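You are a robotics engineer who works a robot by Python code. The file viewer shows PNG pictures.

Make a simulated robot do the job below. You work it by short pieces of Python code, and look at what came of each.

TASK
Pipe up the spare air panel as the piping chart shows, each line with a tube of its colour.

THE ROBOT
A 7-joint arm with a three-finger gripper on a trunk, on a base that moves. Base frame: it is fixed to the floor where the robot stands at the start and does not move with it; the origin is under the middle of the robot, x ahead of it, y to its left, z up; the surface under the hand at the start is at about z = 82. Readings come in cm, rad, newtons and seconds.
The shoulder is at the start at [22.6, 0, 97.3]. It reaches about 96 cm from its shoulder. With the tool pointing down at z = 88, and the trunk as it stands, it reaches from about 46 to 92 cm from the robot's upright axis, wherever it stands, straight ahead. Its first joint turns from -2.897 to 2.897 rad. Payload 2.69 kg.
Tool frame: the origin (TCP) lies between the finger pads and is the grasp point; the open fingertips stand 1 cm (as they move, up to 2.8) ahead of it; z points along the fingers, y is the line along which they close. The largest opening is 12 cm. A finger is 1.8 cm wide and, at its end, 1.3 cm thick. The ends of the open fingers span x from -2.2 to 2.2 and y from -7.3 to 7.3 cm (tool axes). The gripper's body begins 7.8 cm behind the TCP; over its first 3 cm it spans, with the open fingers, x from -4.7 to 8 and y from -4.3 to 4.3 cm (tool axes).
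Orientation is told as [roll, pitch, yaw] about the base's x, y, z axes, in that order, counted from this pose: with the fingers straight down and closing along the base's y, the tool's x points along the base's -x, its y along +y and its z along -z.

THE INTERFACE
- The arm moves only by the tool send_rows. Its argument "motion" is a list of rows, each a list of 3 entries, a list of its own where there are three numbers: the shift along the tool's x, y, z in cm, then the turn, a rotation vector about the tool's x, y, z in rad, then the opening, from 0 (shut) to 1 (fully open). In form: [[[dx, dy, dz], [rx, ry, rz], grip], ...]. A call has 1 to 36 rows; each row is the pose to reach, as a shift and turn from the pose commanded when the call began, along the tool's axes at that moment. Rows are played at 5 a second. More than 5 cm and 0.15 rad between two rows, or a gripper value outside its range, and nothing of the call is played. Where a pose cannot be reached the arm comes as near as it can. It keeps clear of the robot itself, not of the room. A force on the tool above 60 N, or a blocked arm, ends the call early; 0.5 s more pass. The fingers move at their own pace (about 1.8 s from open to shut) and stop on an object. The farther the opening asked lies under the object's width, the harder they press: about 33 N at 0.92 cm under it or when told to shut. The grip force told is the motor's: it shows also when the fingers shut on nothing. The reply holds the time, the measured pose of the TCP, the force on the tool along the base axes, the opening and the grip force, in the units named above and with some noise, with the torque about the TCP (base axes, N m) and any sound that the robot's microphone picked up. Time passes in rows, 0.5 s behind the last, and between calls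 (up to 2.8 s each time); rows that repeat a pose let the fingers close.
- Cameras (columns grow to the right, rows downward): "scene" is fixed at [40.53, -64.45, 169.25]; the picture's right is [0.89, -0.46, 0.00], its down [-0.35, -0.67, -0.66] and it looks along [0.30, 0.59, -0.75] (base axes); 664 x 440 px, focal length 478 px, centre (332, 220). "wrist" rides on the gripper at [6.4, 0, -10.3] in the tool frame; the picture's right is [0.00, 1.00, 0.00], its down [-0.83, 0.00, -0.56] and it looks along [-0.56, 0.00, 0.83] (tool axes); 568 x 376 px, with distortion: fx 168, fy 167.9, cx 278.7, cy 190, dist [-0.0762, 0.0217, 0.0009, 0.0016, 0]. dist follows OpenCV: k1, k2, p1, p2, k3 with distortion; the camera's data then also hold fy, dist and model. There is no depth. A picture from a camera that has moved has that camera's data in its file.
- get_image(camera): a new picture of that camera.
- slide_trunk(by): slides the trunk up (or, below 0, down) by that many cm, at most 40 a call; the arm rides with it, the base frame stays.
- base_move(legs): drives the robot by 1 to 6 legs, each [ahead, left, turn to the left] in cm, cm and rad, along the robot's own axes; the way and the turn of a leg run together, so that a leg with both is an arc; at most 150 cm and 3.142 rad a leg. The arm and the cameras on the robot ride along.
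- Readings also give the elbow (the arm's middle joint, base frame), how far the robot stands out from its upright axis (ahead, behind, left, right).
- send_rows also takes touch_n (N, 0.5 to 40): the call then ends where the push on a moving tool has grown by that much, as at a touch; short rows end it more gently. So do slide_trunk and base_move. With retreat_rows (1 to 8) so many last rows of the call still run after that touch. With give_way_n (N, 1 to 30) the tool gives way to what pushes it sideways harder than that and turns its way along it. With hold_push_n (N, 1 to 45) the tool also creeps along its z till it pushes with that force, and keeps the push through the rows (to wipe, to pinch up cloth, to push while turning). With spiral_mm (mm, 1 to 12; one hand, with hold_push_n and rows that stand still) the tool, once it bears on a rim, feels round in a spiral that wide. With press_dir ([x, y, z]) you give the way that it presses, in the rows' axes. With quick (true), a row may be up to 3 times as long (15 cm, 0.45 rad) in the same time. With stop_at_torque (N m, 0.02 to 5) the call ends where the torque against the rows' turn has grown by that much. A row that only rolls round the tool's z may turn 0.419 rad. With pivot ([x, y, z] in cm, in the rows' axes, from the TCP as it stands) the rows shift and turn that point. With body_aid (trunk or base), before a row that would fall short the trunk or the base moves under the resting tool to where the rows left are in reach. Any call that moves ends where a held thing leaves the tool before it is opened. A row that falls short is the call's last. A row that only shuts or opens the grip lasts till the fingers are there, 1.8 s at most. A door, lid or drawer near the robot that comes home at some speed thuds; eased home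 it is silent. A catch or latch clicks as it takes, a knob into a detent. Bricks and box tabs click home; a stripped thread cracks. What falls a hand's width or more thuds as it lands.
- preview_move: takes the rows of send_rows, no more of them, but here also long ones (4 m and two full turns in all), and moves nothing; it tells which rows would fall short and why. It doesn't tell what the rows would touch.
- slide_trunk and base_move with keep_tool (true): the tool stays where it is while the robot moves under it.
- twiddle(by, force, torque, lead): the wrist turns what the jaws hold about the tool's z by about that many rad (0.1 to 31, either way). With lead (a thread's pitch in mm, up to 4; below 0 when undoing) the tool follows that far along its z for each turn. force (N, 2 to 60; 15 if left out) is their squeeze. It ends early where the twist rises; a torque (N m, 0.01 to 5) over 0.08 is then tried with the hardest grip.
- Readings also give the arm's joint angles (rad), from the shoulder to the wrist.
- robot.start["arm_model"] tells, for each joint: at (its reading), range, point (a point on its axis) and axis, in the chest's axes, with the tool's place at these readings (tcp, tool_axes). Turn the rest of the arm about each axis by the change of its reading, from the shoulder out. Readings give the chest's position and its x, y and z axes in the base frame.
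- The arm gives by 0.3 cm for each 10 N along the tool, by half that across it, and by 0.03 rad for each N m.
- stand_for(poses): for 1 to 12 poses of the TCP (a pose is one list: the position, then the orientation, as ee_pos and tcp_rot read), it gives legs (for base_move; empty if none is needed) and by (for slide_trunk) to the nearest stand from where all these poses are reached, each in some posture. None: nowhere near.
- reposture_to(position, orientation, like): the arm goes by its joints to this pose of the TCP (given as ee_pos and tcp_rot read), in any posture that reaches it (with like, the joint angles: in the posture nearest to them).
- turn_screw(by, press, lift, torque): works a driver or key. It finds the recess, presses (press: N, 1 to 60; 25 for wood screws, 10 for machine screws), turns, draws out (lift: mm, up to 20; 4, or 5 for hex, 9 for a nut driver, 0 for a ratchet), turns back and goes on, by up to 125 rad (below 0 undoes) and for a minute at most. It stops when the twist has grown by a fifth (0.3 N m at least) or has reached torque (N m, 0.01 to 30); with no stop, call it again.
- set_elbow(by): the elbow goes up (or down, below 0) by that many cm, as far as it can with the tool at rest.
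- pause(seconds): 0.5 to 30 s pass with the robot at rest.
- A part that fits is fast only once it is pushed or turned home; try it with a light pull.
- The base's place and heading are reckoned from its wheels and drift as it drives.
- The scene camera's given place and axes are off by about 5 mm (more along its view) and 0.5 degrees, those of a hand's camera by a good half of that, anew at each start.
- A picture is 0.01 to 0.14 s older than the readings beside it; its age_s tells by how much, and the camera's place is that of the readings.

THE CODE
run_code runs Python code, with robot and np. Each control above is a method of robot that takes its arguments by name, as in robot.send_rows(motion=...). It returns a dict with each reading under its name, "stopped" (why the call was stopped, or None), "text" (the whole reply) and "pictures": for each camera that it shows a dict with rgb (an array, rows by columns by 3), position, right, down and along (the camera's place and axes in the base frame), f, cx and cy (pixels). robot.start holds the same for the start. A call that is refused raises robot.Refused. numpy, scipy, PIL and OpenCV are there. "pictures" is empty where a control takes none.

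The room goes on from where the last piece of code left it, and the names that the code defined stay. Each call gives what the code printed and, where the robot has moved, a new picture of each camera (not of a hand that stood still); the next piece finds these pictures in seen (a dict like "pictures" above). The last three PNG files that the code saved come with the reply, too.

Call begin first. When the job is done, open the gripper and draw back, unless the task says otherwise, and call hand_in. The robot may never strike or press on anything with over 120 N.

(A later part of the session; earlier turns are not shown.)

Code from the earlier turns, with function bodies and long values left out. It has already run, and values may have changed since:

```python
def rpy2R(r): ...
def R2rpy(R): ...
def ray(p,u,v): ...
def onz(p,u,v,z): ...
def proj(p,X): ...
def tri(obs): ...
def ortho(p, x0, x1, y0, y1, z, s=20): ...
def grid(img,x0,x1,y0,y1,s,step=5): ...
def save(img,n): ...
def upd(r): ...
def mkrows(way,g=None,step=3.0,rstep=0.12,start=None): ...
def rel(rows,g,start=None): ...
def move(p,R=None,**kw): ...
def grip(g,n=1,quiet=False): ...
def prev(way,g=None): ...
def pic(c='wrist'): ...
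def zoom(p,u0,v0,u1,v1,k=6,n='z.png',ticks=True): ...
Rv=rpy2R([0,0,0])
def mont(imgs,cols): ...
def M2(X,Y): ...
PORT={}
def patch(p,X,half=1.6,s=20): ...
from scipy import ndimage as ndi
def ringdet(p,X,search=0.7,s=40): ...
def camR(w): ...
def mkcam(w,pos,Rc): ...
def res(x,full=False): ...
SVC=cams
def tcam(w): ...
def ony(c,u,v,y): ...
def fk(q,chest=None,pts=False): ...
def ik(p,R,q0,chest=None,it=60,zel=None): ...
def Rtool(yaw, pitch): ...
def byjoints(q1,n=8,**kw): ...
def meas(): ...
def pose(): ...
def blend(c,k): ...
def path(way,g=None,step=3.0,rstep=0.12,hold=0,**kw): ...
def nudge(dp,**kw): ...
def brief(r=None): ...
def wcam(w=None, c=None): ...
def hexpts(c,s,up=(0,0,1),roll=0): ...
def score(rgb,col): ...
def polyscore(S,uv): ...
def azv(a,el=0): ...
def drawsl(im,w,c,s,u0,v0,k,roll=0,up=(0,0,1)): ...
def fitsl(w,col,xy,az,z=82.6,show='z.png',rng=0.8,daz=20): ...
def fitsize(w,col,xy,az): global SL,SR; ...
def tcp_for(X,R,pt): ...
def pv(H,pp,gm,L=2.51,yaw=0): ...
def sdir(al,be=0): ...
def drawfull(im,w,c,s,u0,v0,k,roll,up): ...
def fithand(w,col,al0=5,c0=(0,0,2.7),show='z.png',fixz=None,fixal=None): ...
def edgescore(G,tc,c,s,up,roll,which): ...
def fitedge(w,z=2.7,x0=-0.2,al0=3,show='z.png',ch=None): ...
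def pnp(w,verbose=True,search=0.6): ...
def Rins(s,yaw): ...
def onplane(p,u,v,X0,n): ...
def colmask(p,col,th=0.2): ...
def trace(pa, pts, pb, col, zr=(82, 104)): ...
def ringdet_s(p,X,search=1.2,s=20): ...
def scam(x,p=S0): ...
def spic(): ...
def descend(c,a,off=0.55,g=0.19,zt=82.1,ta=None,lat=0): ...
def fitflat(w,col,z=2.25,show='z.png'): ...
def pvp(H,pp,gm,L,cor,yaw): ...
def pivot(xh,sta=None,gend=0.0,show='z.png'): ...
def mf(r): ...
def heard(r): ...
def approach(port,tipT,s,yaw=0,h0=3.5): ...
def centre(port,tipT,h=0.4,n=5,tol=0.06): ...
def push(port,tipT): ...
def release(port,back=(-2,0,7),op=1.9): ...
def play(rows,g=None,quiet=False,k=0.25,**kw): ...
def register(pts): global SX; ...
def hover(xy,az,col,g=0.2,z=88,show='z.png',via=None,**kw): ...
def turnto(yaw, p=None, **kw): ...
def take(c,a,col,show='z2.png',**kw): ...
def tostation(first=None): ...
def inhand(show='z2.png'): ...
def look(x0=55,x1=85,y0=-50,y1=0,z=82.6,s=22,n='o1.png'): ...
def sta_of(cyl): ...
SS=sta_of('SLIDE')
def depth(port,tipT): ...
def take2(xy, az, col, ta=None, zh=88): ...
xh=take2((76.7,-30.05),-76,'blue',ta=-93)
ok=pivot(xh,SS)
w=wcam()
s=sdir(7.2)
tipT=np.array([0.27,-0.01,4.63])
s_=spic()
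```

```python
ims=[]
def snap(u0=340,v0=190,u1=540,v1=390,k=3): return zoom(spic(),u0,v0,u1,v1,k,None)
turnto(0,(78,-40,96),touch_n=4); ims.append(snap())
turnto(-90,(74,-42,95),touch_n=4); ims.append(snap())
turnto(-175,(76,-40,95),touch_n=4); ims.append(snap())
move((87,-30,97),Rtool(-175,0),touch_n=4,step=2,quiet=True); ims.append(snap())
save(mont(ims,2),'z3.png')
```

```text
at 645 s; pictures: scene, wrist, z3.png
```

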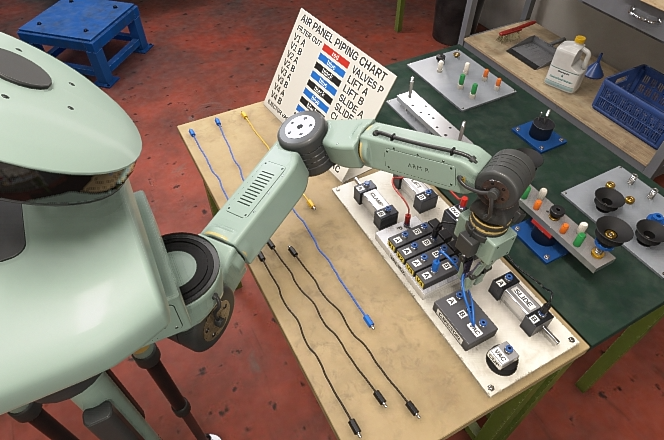

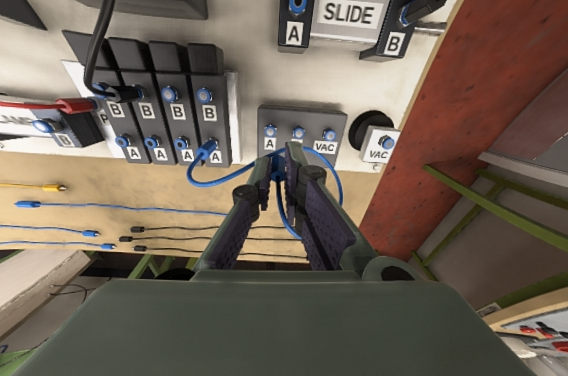

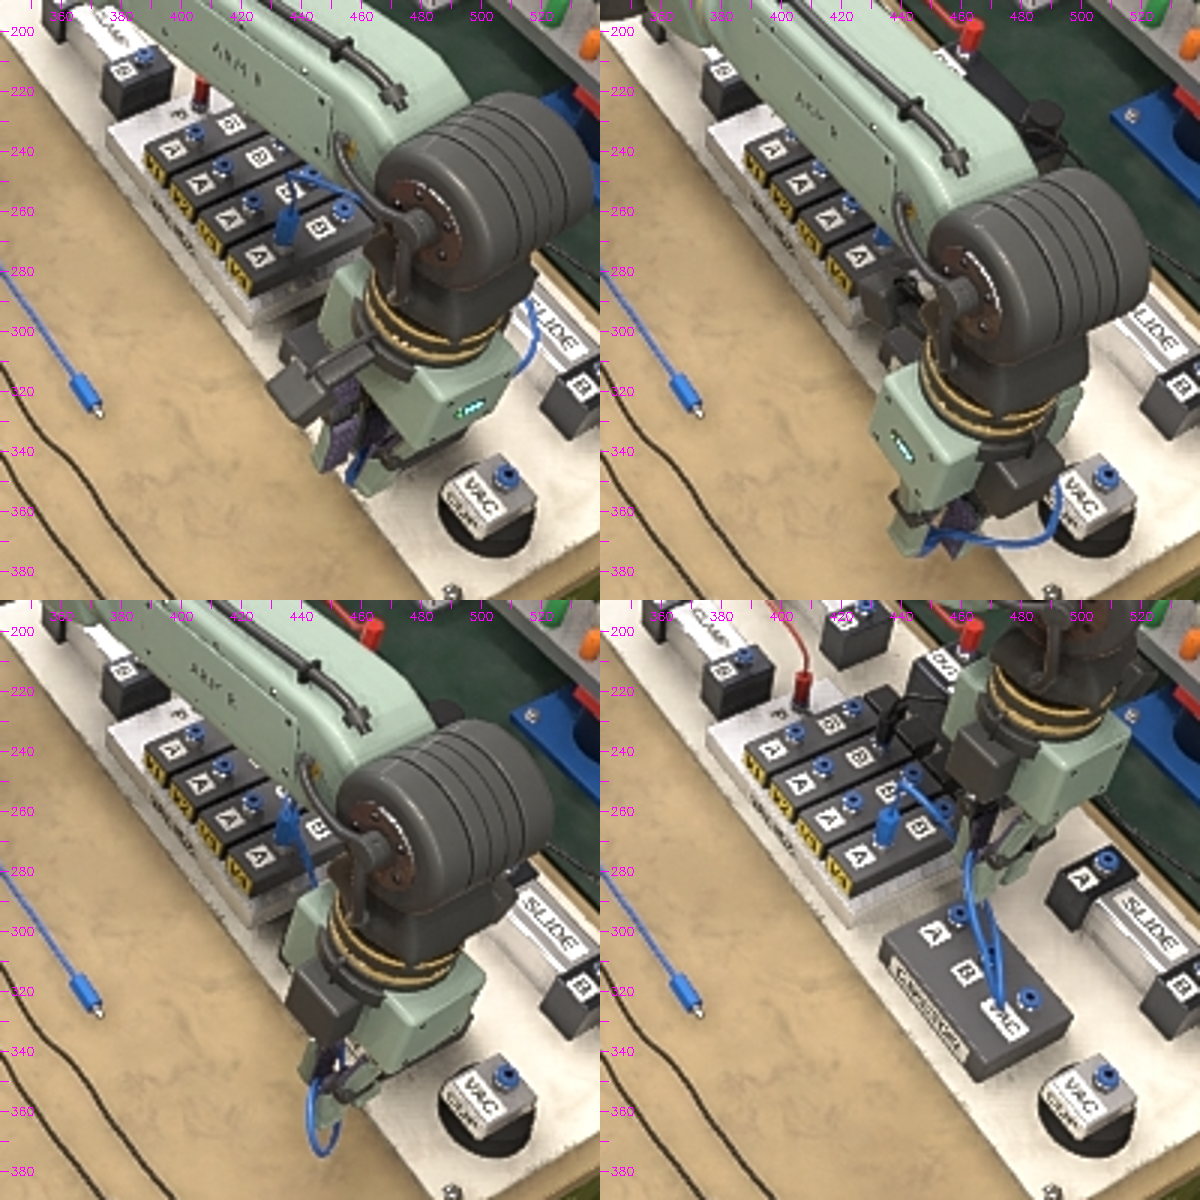

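```python
if approach('EJ A',tipT,s,yaw=-179):
    centre('EJ A',tipT)
    zoom(pic(),198,90,378,240,5,'z.png')
s_=spic(); zoom(s_,380,230,540,390,6,'z3.png')
```

```text
pnp n 8 dp [-0.07 -0.11 -0.09] dr [ 0.0025 -0.0006 -0.0006] res 0.44
  tip-port [-0.05 -0.08  0.82]
  tip-port [-0.04 -0.06  0.49]
  tip-port [-0.04 -0.06  0.47]
  tip-port [-0.   -0.01  0.43]
at 649 s; pictures: scene, wrist, z.png, z3.png
```

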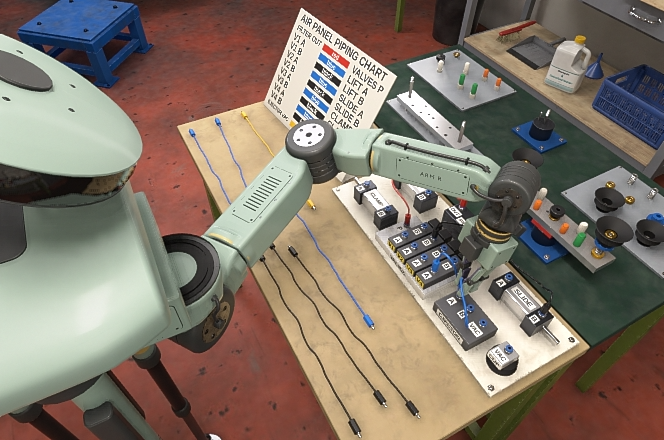

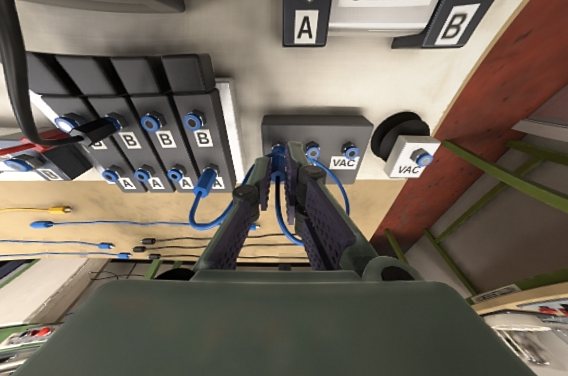

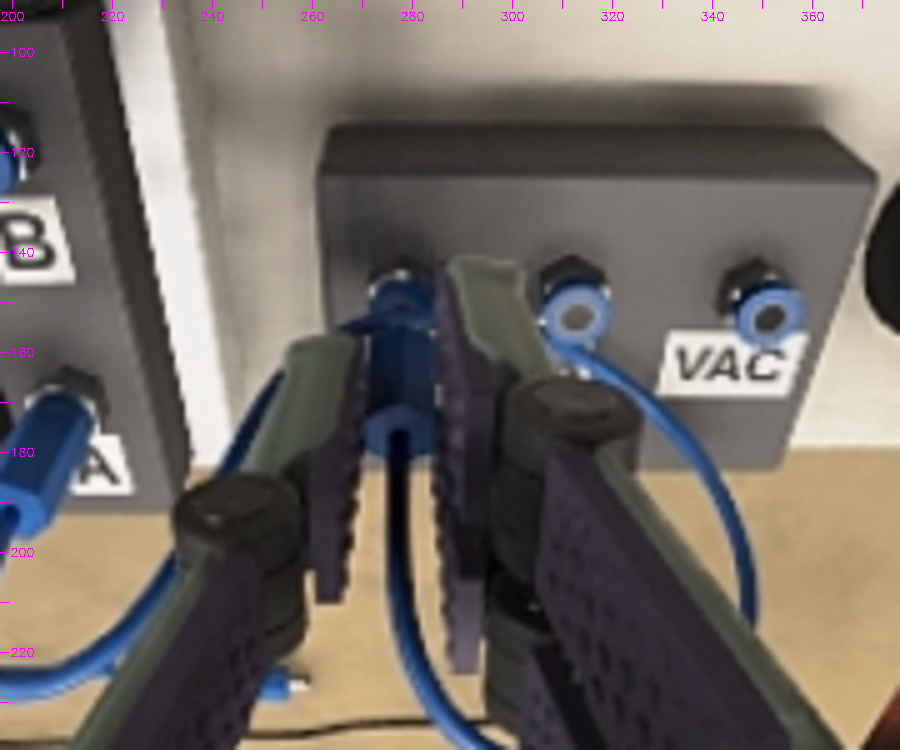

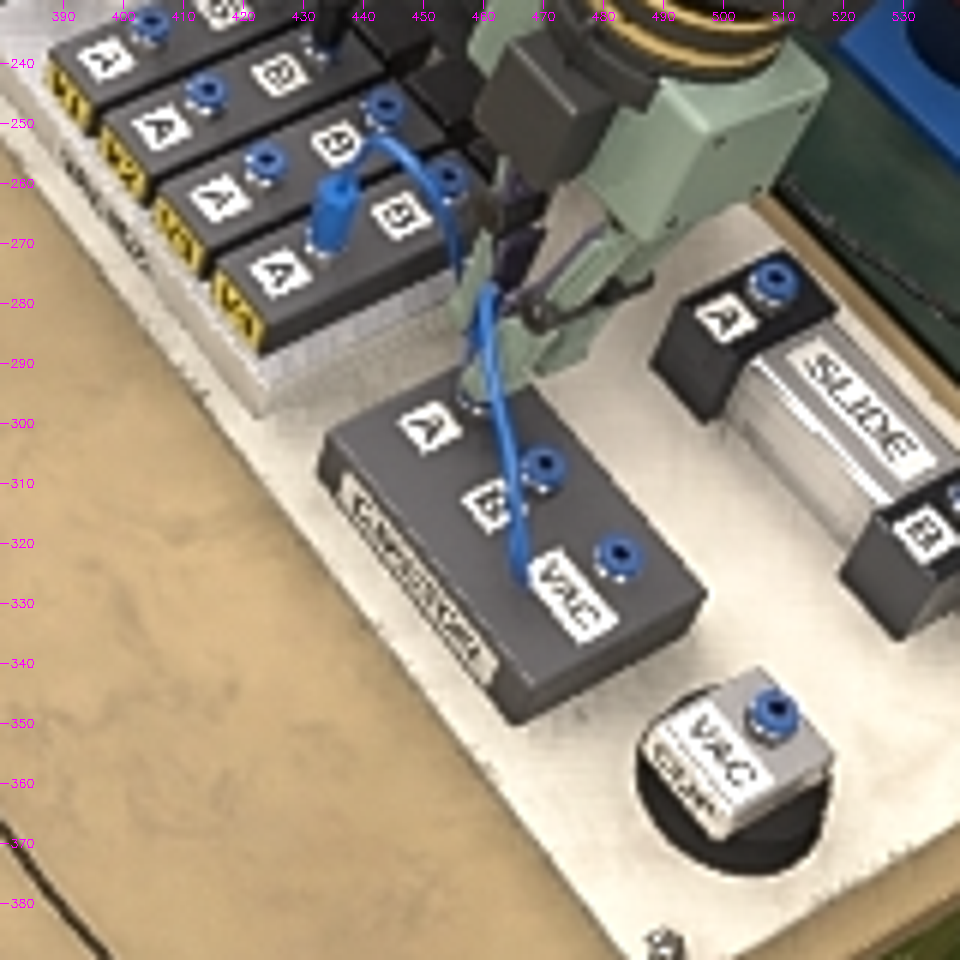

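```python
nudge((0,0,5),step=1.5,quiet=True)
nudge((4,0,0),step=1.5,quiet=True)
ims=[zoom(pic(),198,90,378,240,3,None)]
nudge((0,0,-5.6),step=0.7,touch_n=4,quiet=True)
ims.append(zoom(pic(),198,90,378,240,3,None))
nudge((-2.7,0,0),step=0.5,touch_n=4,quiet=True)
ims.append(zoom(pic(),198,90,378,240,3,None))
nudge((0,0,0.5),step=0.5,quiet=True)
nudge((-1.3,0,0),step=0.3,touch_n=4,quiet=True)
ims.append(zoom(pic(),198,90,378,240,3,None))
save(mont(ims,2),'z.png'); print(depth('EJ A',tipT))
s_=spic(); zoom(s_,380,230,540,390,6,'z3.png')
```

```text
t 658.3 pos [88.94, -28.97, 92.09] rot [-0.003, -0.119, -3.123] F [-0.3, -0.2, 0.4] T [0.0, -0.02, -0.02] open 1.27 gf 32.4 q [-0.62, 1.76, 1.44, 1.58, -1.86, -1.76, 2.12]
   > stopped in row 5: the force on the tool changed by as much as was asked; the commanded pose now lies on the row's line, as far along as the tool got
[0.71 0.04 0.19]
at 658 s; pictures: scene, wrist, z.png, z3.png
```

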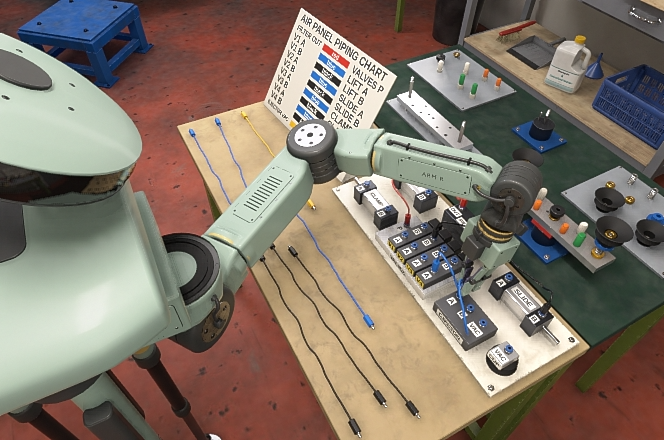

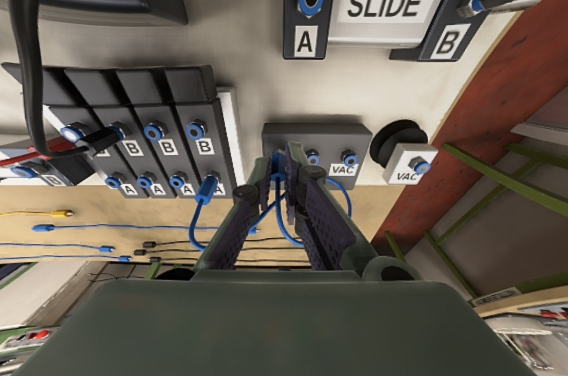

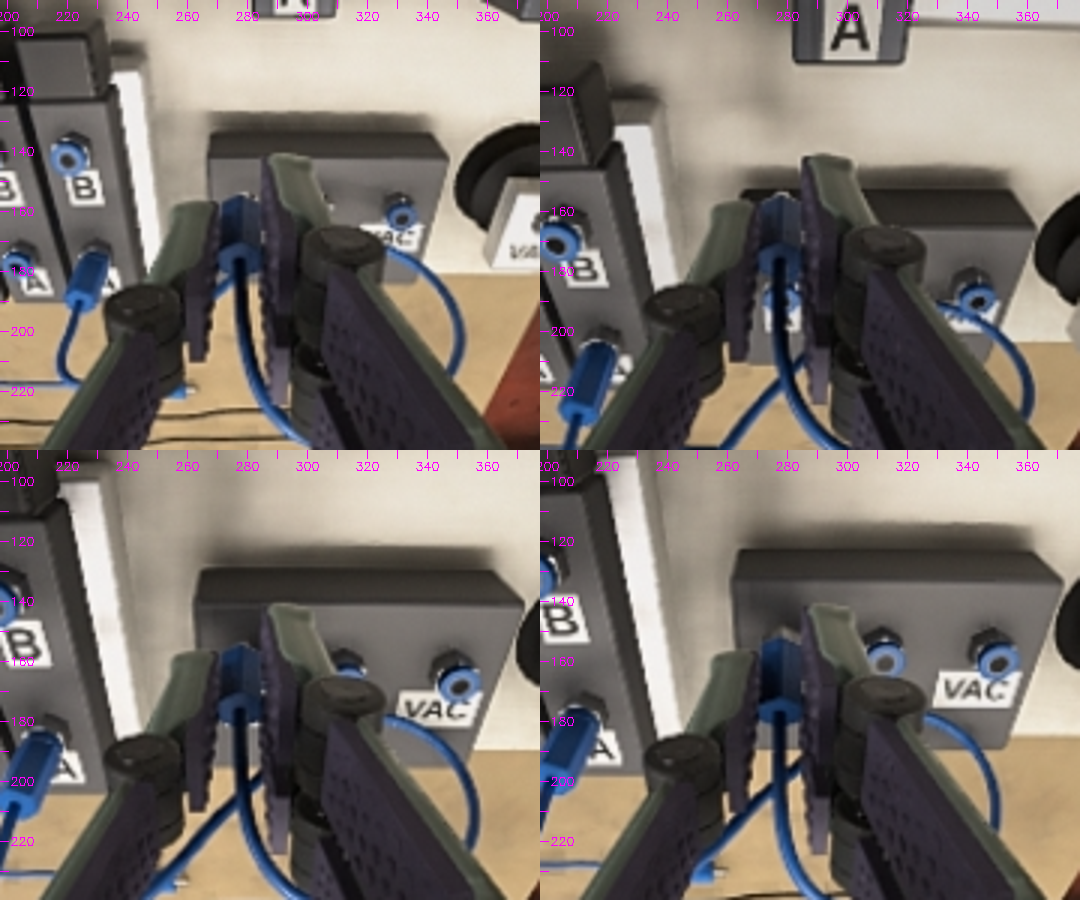

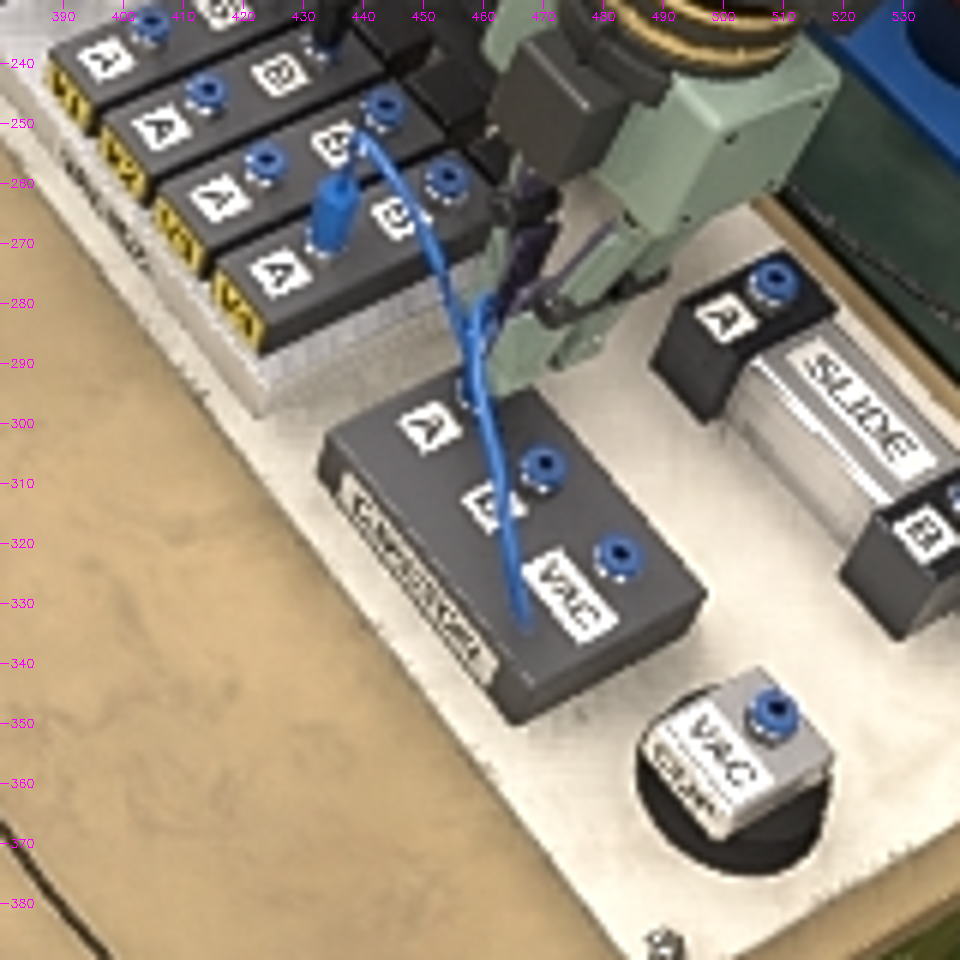

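```python
nudge((0.1,0,0.5),quiet=True); nudge((-0.7,0,0),step=0.3,touch_n=4,quiet=True)
centre('EJ A',tipT,h=0.5)
zoom(pic(),198,90,378,240,5,'z.png')
ok=push('EJ A',tipT)
```

```text
pnp n 9 dp [-0.14 -0.06 -0.02] dr [-0.0001  0.0026 -0.0021] res 1.2
  tip-port [0.09 0.02 0.76]
  tip-port [0.03 0.08 0.55]
  tip-port [0.03 0.08 0.55]
  tip-port [-0.03 -0.04  0.42]
  first resistance [-0.06 -0.06  0.34] [0.6, 0.0, 1.3] []
at 663 s; pictures: scene, wrist, z.png
```

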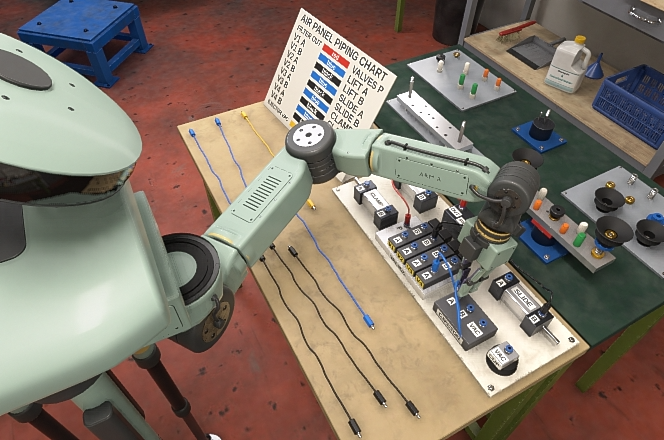

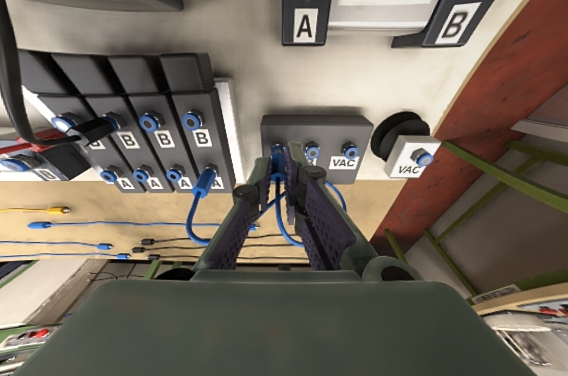

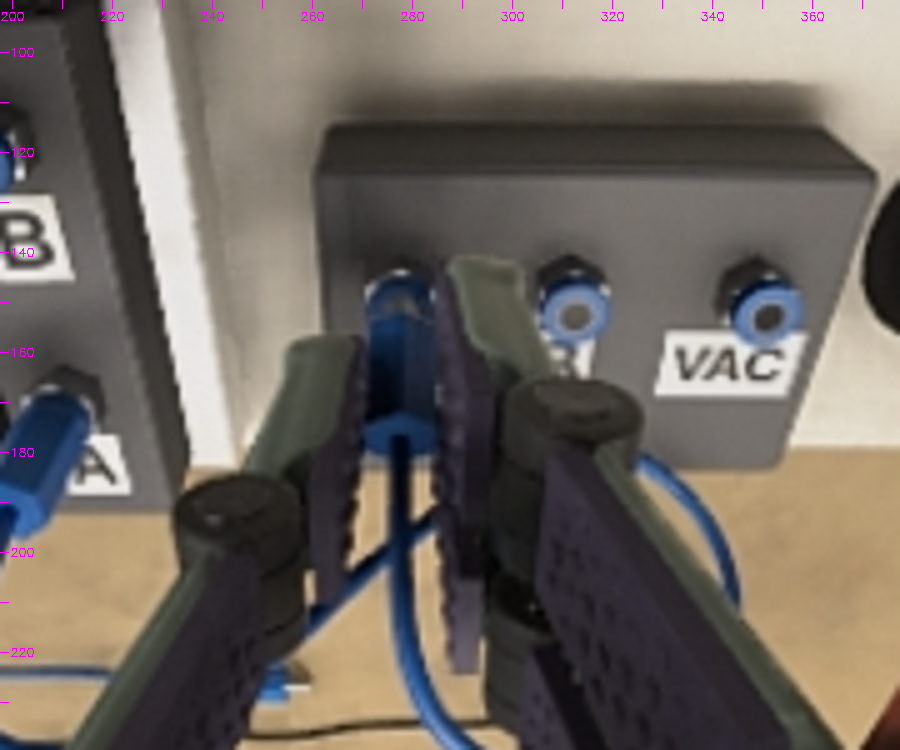

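```python
nudge((0,0,1.2),quiet=True)
nudge((5.5,0,1),quiet=True)
w=wcam(); wE=w
for z in (2.4,2.6,2.8,3.0): fitedge(w,z=z,x0=0,al0=15,show=None,ch=0)
fitedge(w,z=2.8,x0=0,al0=15,show='z2.png',ch=0)
# height of the ejector's top, from the survey pictures
zoom(SVC[7],130,30,270,130,8,'z.png'); zoom(SVC[9],260,40,400,140,8,'z3.png')
```

```text
hand c [ 0.14 -0.03  2.4 ] al 13.9 tip [ 0.67 -0.03  4.54] score 186.2
hand c [ 0.04 -0.03  2.6 ] al 16.0 tip [ 0.64 -0.03  4.72] score 188.1
hand c [-0.06 -0.03  2.8 ] al 18.2 tip [ 0.62 -0.03  4.89] score 189.9
hand c [-0.16 -0.03  3.  ] al 20.6 tip [ 0.61 -0.03  5.06] score 191.5
hand c [-0.06 -0.03  2.8 ] al 18.2 tip [ 0.62 -0.03  4.89] score 189.9
at 664 s; pictures: scene, wrist, z2.png, z.png, z3.png
```

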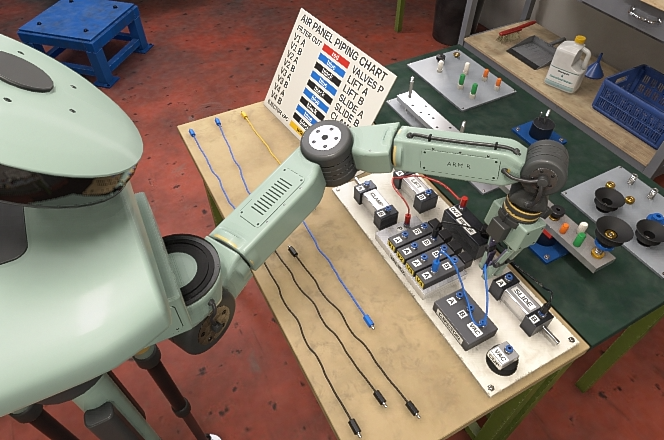

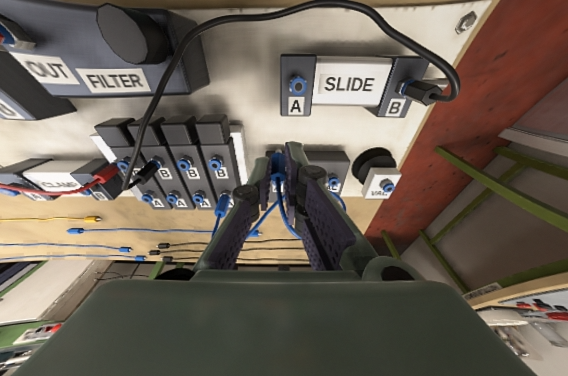

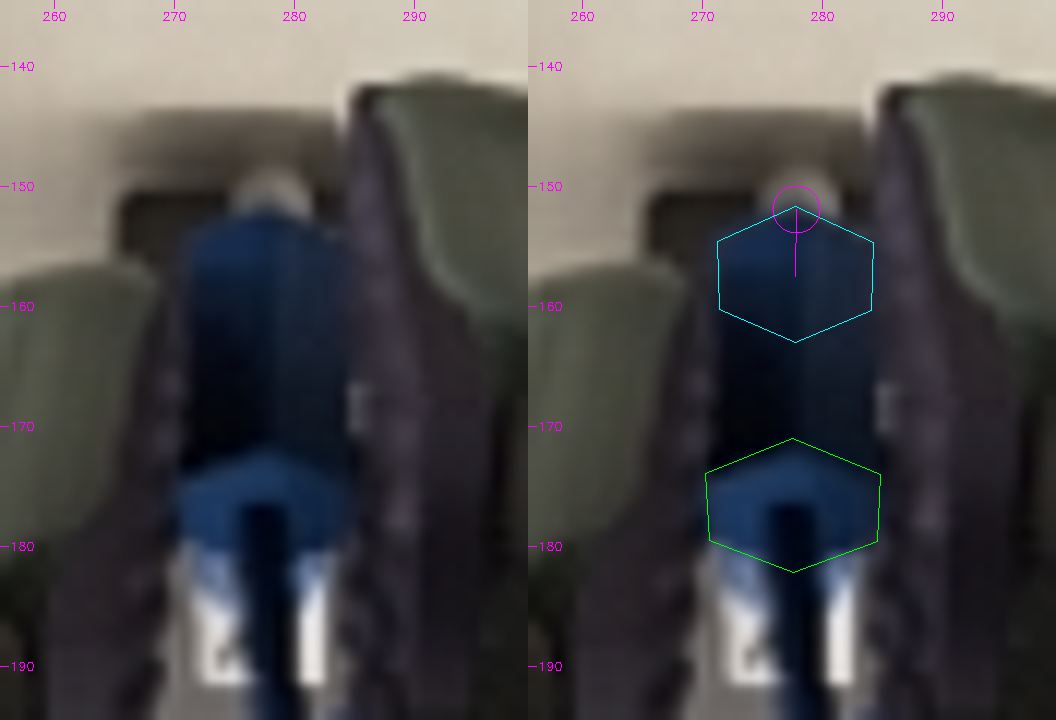

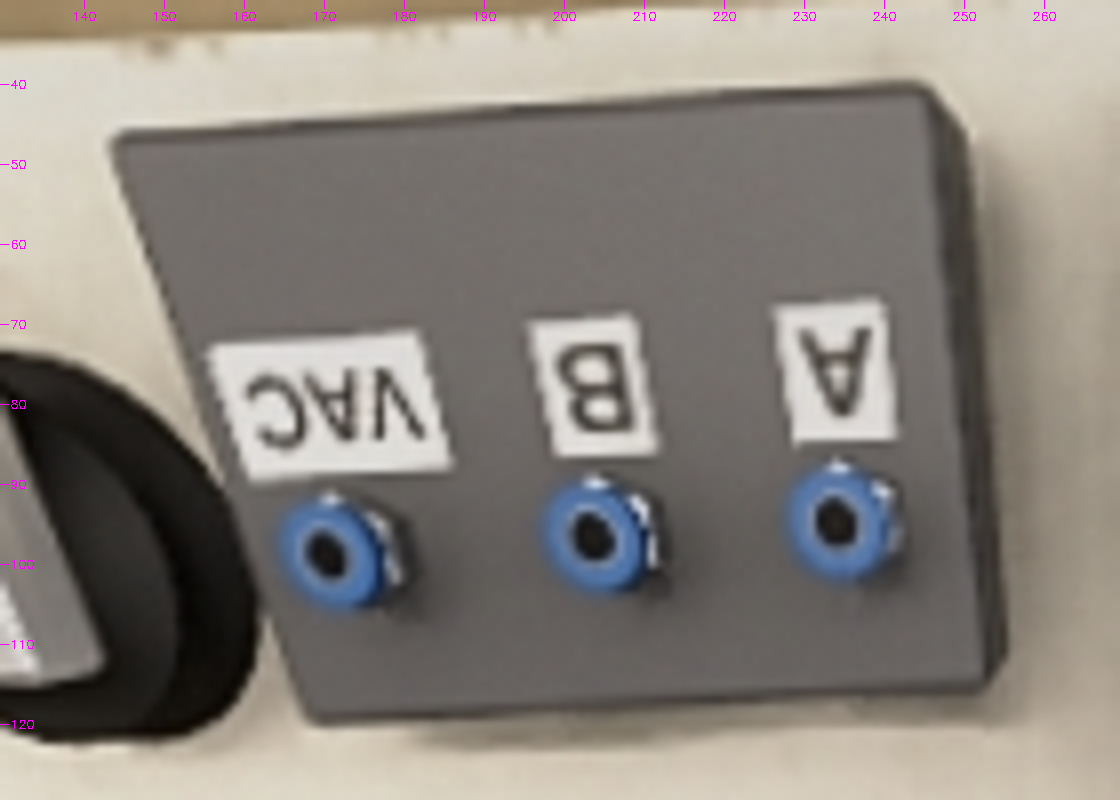

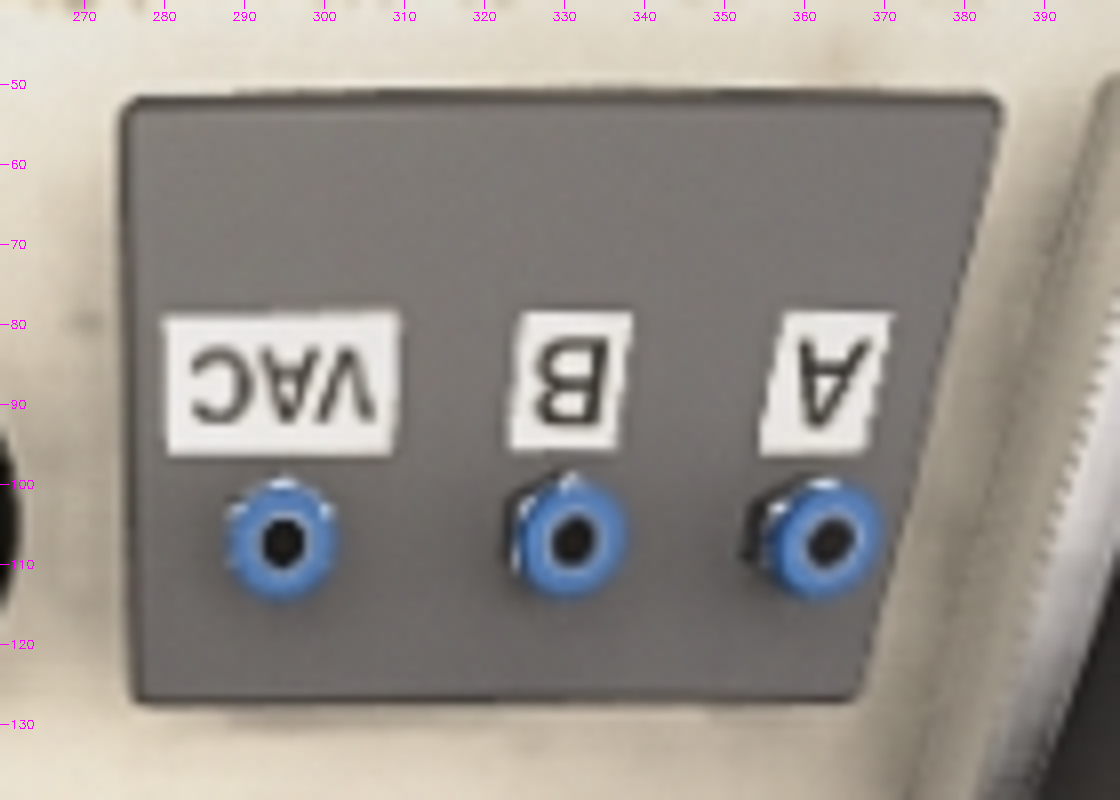

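```python
s=sdir(22); tipT=np.array([0.665,-0.02,4.93])
R=Rins(s,-179)
way=[(tcp_for(PORT['EJ A']+[3.5,0,1.5],R,tipT),R),(tcp_for(PORT['EJ A']+[3,0,0.7],R,tipT),R),(tcp_for(PORT['EJ A']+[0,0,0.7],R,tipT),R)]
prev(way+[(tcp_for(PORT['EJ A']+[0,0,-2],R,tipT),R)])
r=path(way,step=0.6,touch_n=3.5)
centre('EJ A',tipT,h=0.4)
zoom(pic(),218,110,338,220,7,'z.png')
```

```text
every row is in reach
t 666.9 pos [89.14, -29.12, 92.69] rot [-0.005, -0.386, -3.125] F [-0.2, -0.6, -0.4] T [0.01, 0.01, 0.01] open 1.27 gf 32.1 q [-0.49, 1.85, 1.63, 1.31, -2.14, -1.84, 2.27]
pnp n 7 dp [-0.14 -0.18 -0.09] dr [ 0.0039 -0.0011 -0.0022] res 0.28
  tip-port [-0.13 -0.21  0.58]
  tip-port [-0.02 -0.02  0.44]
at 667 s; pictures: scene, wrist, z.png
```

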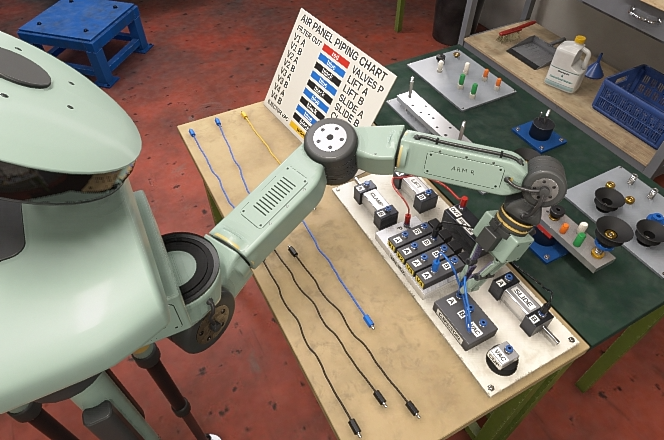

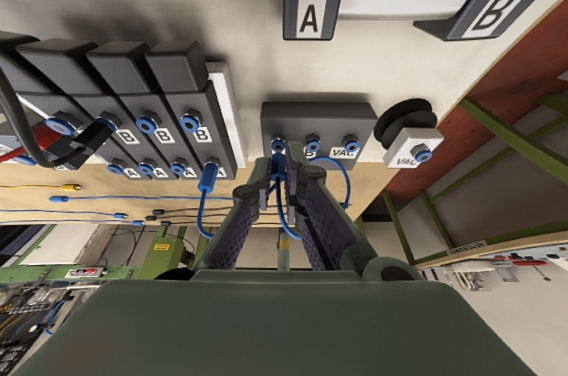

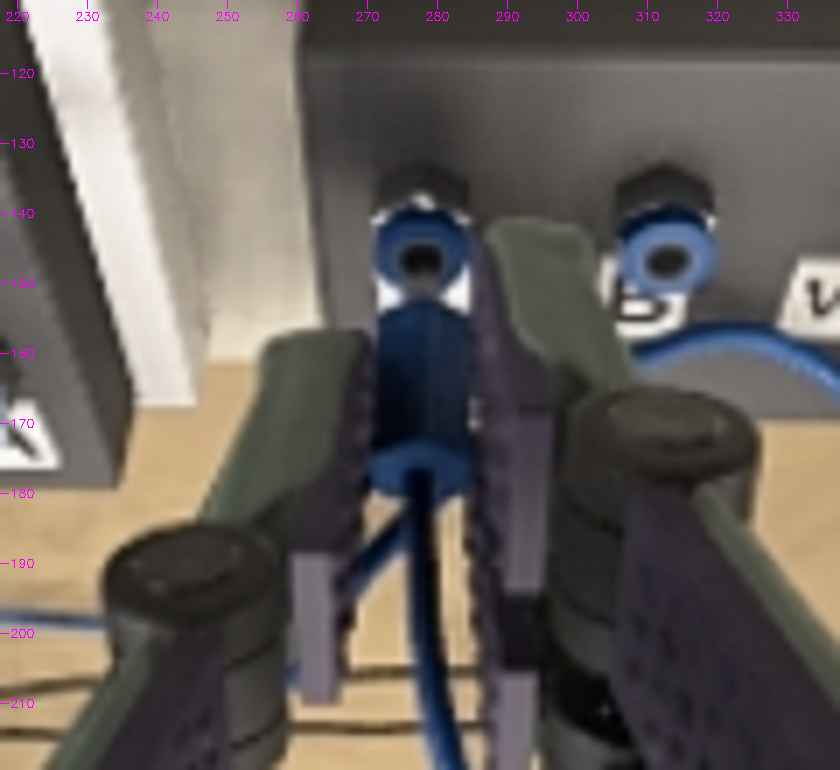

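```python
ok=push('EJ A',tipT)
zoom(pic(),218,110,338,220,7,'z.png')
```

```text
first resistance [ 0.03 -0.02 -0.27] [-0.2, 0.3, 0.3] []
at 670 s; pictures: scene, wrist, z.png
```

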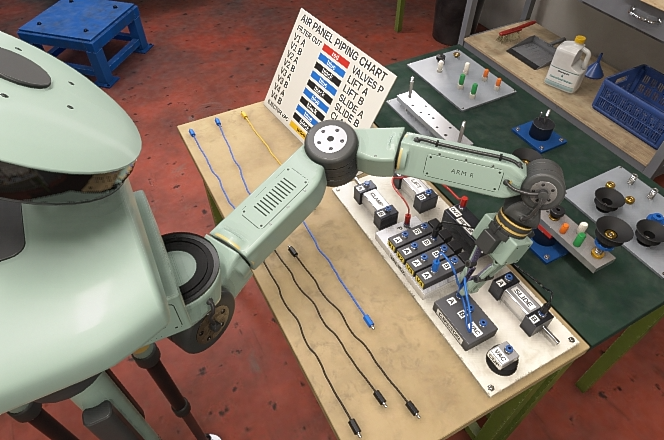

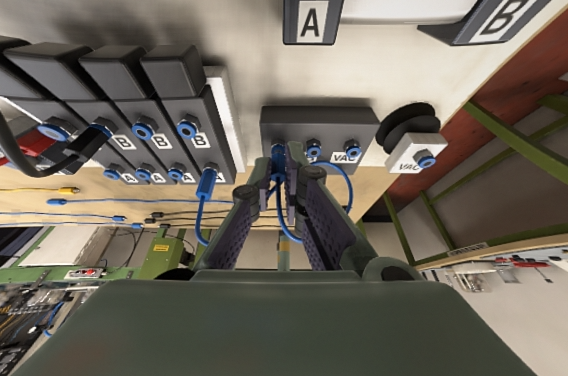

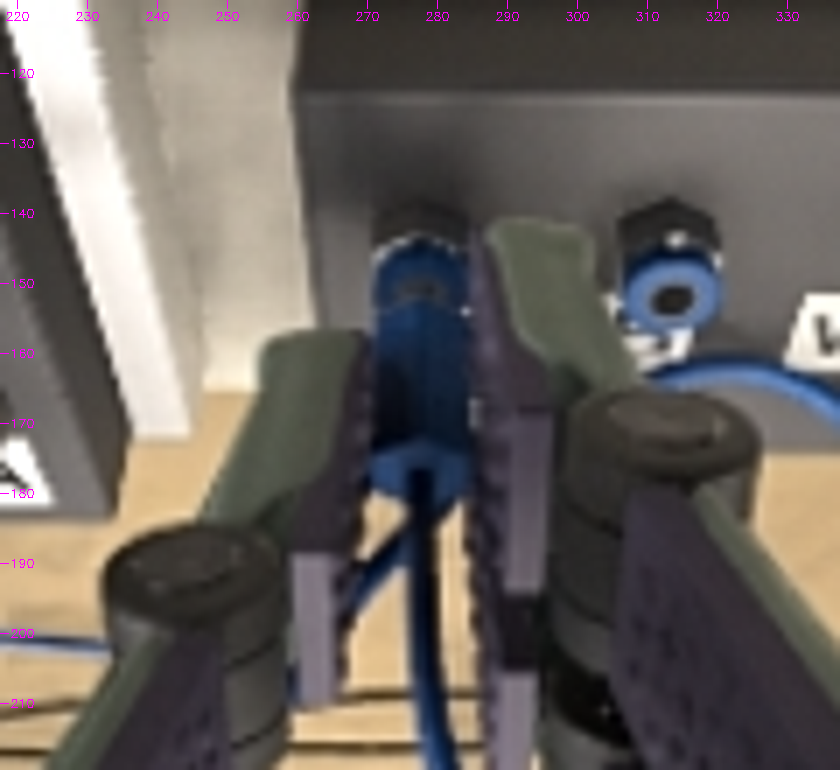

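```python
def push(port,tipT,first=True,th=-0.22):
    snap=[]
    if first:
        r=nudge((0,0,-1.5),step=0.1,touch_n=5,quiet=2); snap=heard(r)
        e=depth(port,tipT); print('  first resistance',e,r['ft_force'],snap)
        if e[2]>th: return False
    for i in range(12):
        r=nudge((0,0,-0.2),step=0.1,hold=2,quiet=True); F=mf(r); e=depth(port,tipT); snap+=heard(r)
        print('  push',F,e)
        if snap and F[2]>14: break
        if F[2]>22 or np.hypot(*F[:2])>10: break
    nudge((0,0,F[2]*0.04),step=0.15,quiet=True)
    for i in range(6):
        r=nudge((0,0,0.15),step=0.08,hold=2,quiet=True); F=mf(r); e2=depth(port,tipT)
        if F[2]<-5 or e2[2]-e[2]>0.35: break
    print('  pull',F,e2)
    ok=F[2]<-5 and e2[2]-e[2]<0.2
    nudge((0,0,F[2]*0.035),step=0.15,quiet=True)
    print('  snap',snap,'holds',ok)
    return bool(ok and snap)
ok=push('EJ A',tipT,first=False)
zoom(pic(),218,110,338,220,7,'z.png')
```

```text
push [ 0.66 -0.01  4.63] [ 0.03 -0.02 -0.27]
  push [0.24 0.09 5.92] [ 0.04 -0.02 -0.34]
  push [ 0.36 -0.22  8.3 ] [ 0.03 -0.01 -0.41]
  push [ 0.11  0.35 12.03] [ 0.03 -0.01 -0.52]
    ['heard: snap']
  push [-0.05  0.15  8.62] [ 0.03 -0.01 -0.8 ]
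  push [ 0.62  0.19 11.1 ] [ 0.02 -0.01 -0.94]
  push [ 0.83  0.16 15.16] [ 0.03 -0.01 -0.94]
  pull [-0.41  0.1  -7.85] [ 0.02 -0.01 -0.93]
  snap ['heard: snap'] holds True
at 682 s; pictures: scene, wrist, z.png
```

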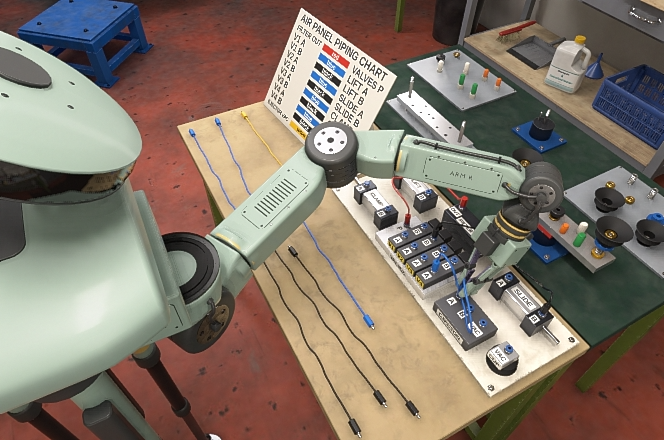

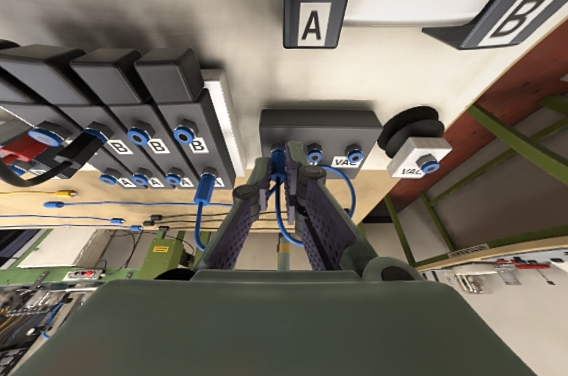

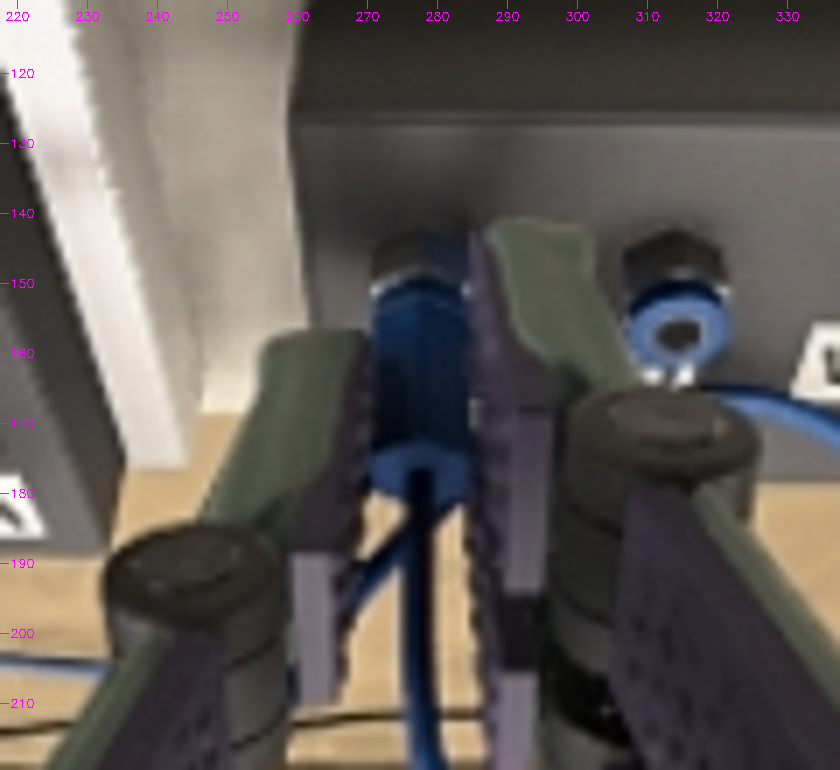

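```python
release('EJ A',back=(1,0,6))
move((88,-29,104),Rtool(-179,0),quiet=True)
turnto(0,(86,-24,104),g=1.0)
w=wcam(); zoom(w,130,50,430,250,4,'z.png')
move((76,-4,104),Rv,quiet=True)
s_=spic(); zoom(s_,380,180,580,390,5,'z3.png')
```

```text
at 696 s; pictures: scene, wrist, z.png, z3.png
```

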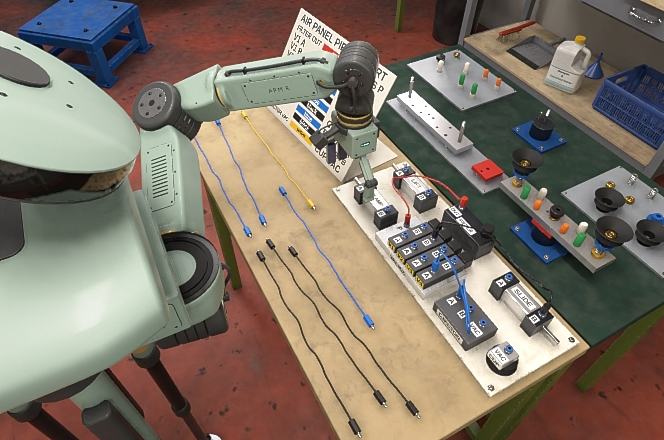

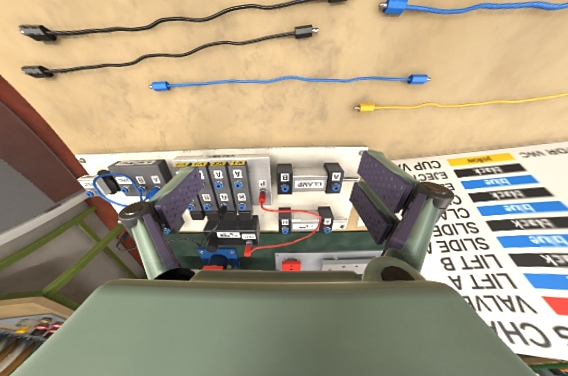

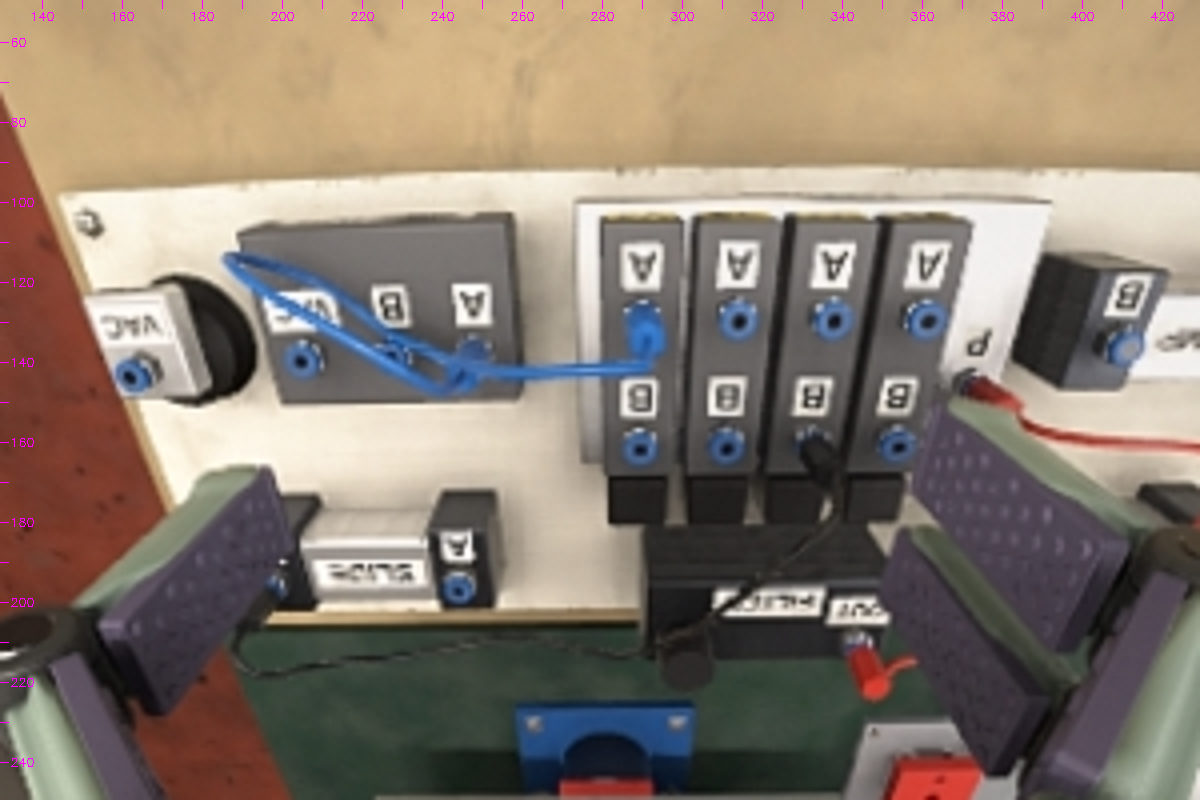

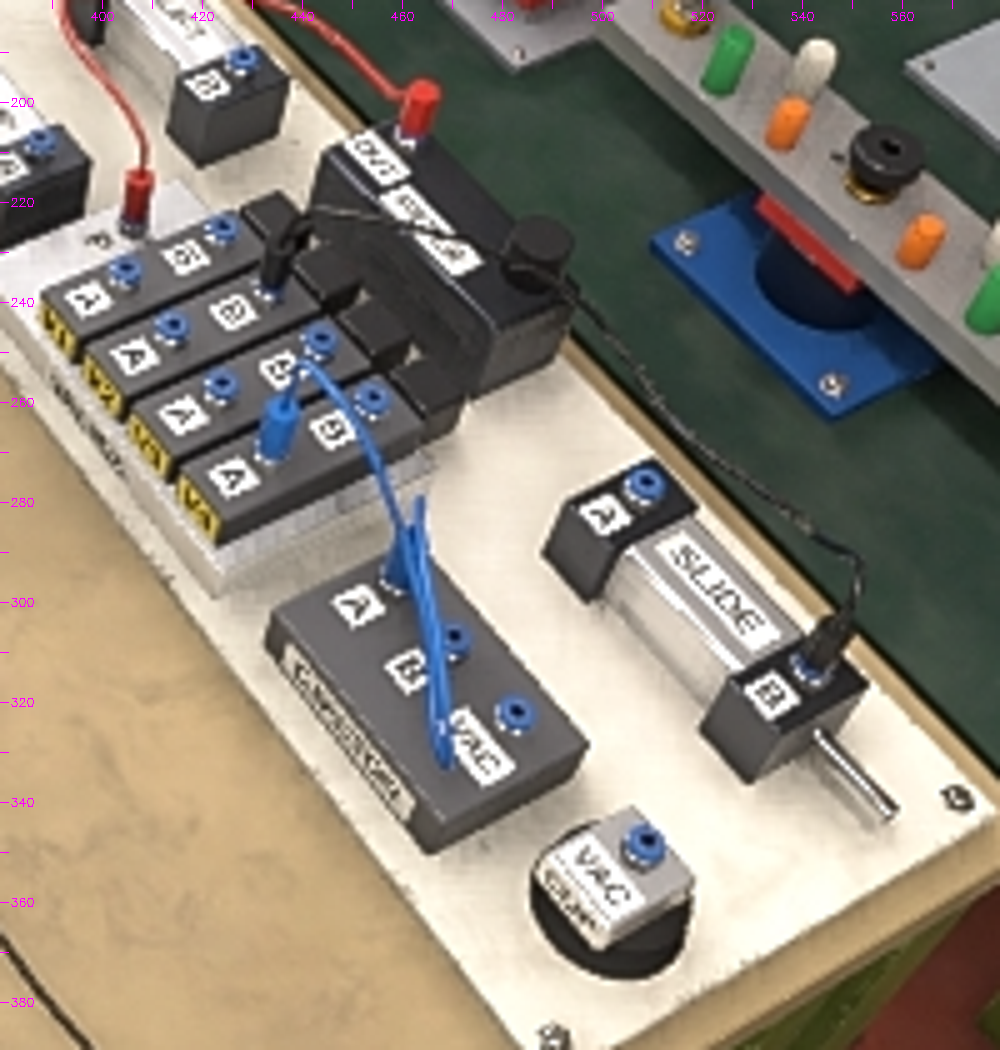

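```python
move((78,-46,100),Rv,g=0.2,quiet=True); move((80,-48,93),Rv,quiet=True)
w=wcam(c=pnp(pic()))
I=ortho(w,70,82,-52,-45,82.08,40).astype(float); g_=I[...,1]
E=[]
for r_ in range(10,470,20):
    row=ndi.gaussian_filter1d(g_[r_-5:r_+5].mean(0),2); d=-np.gradient(row); j=d.argmax()
    E.append((82-(r_+.5)/40,-45-(j+.5)/40))
E=np.array(E); k_=np.polyfit(E[4:,0],E[4:,1],1); print(E.round(2).T,k_)
save(I.astype(np.uint8),'o1.png')
move((76,-20,102),Rv,quiet=True)
move((74,8,100),Rtool(45,0),quiet=True)
xh=take2((73.5,11.45),-89,'yellow')
```

```text
no ports seen
[[ 81.74  81.24  80.74  80.24  79.74  79.24  78.74  78.24  77.74  77.24
   76.74  76.24  75.74  75.24  74.74  74.24  73.74  73.24  72.74  72.24
   71.74  71.24  70.74]
 [-48.89 -48.89 -48.91 -48.94 -48.96 -48.96 -48.96 -48.96 -49.01 -49.01
  -49.04 -49.01 -49.01 -49.01 -49.06 -49.09 -49.09 -49.09 -49.14 -49.14
  -49.11 -49.11 -49.14]] [ 2.15789474e-02 -5.06715724e+01]
sleeve [73.58 11.43 82.6 ] az -88.6 fill 0.81
touch z [73.59, 11.97, 84.84] True [-0.1, -0.7, 1.2]
opening 1.37 19.4
in hand x 0.61 score 270
in hand x 0.61 score 234
at 714 s; pictures: scene, wrist, o1.png, z.png, z2.png
```

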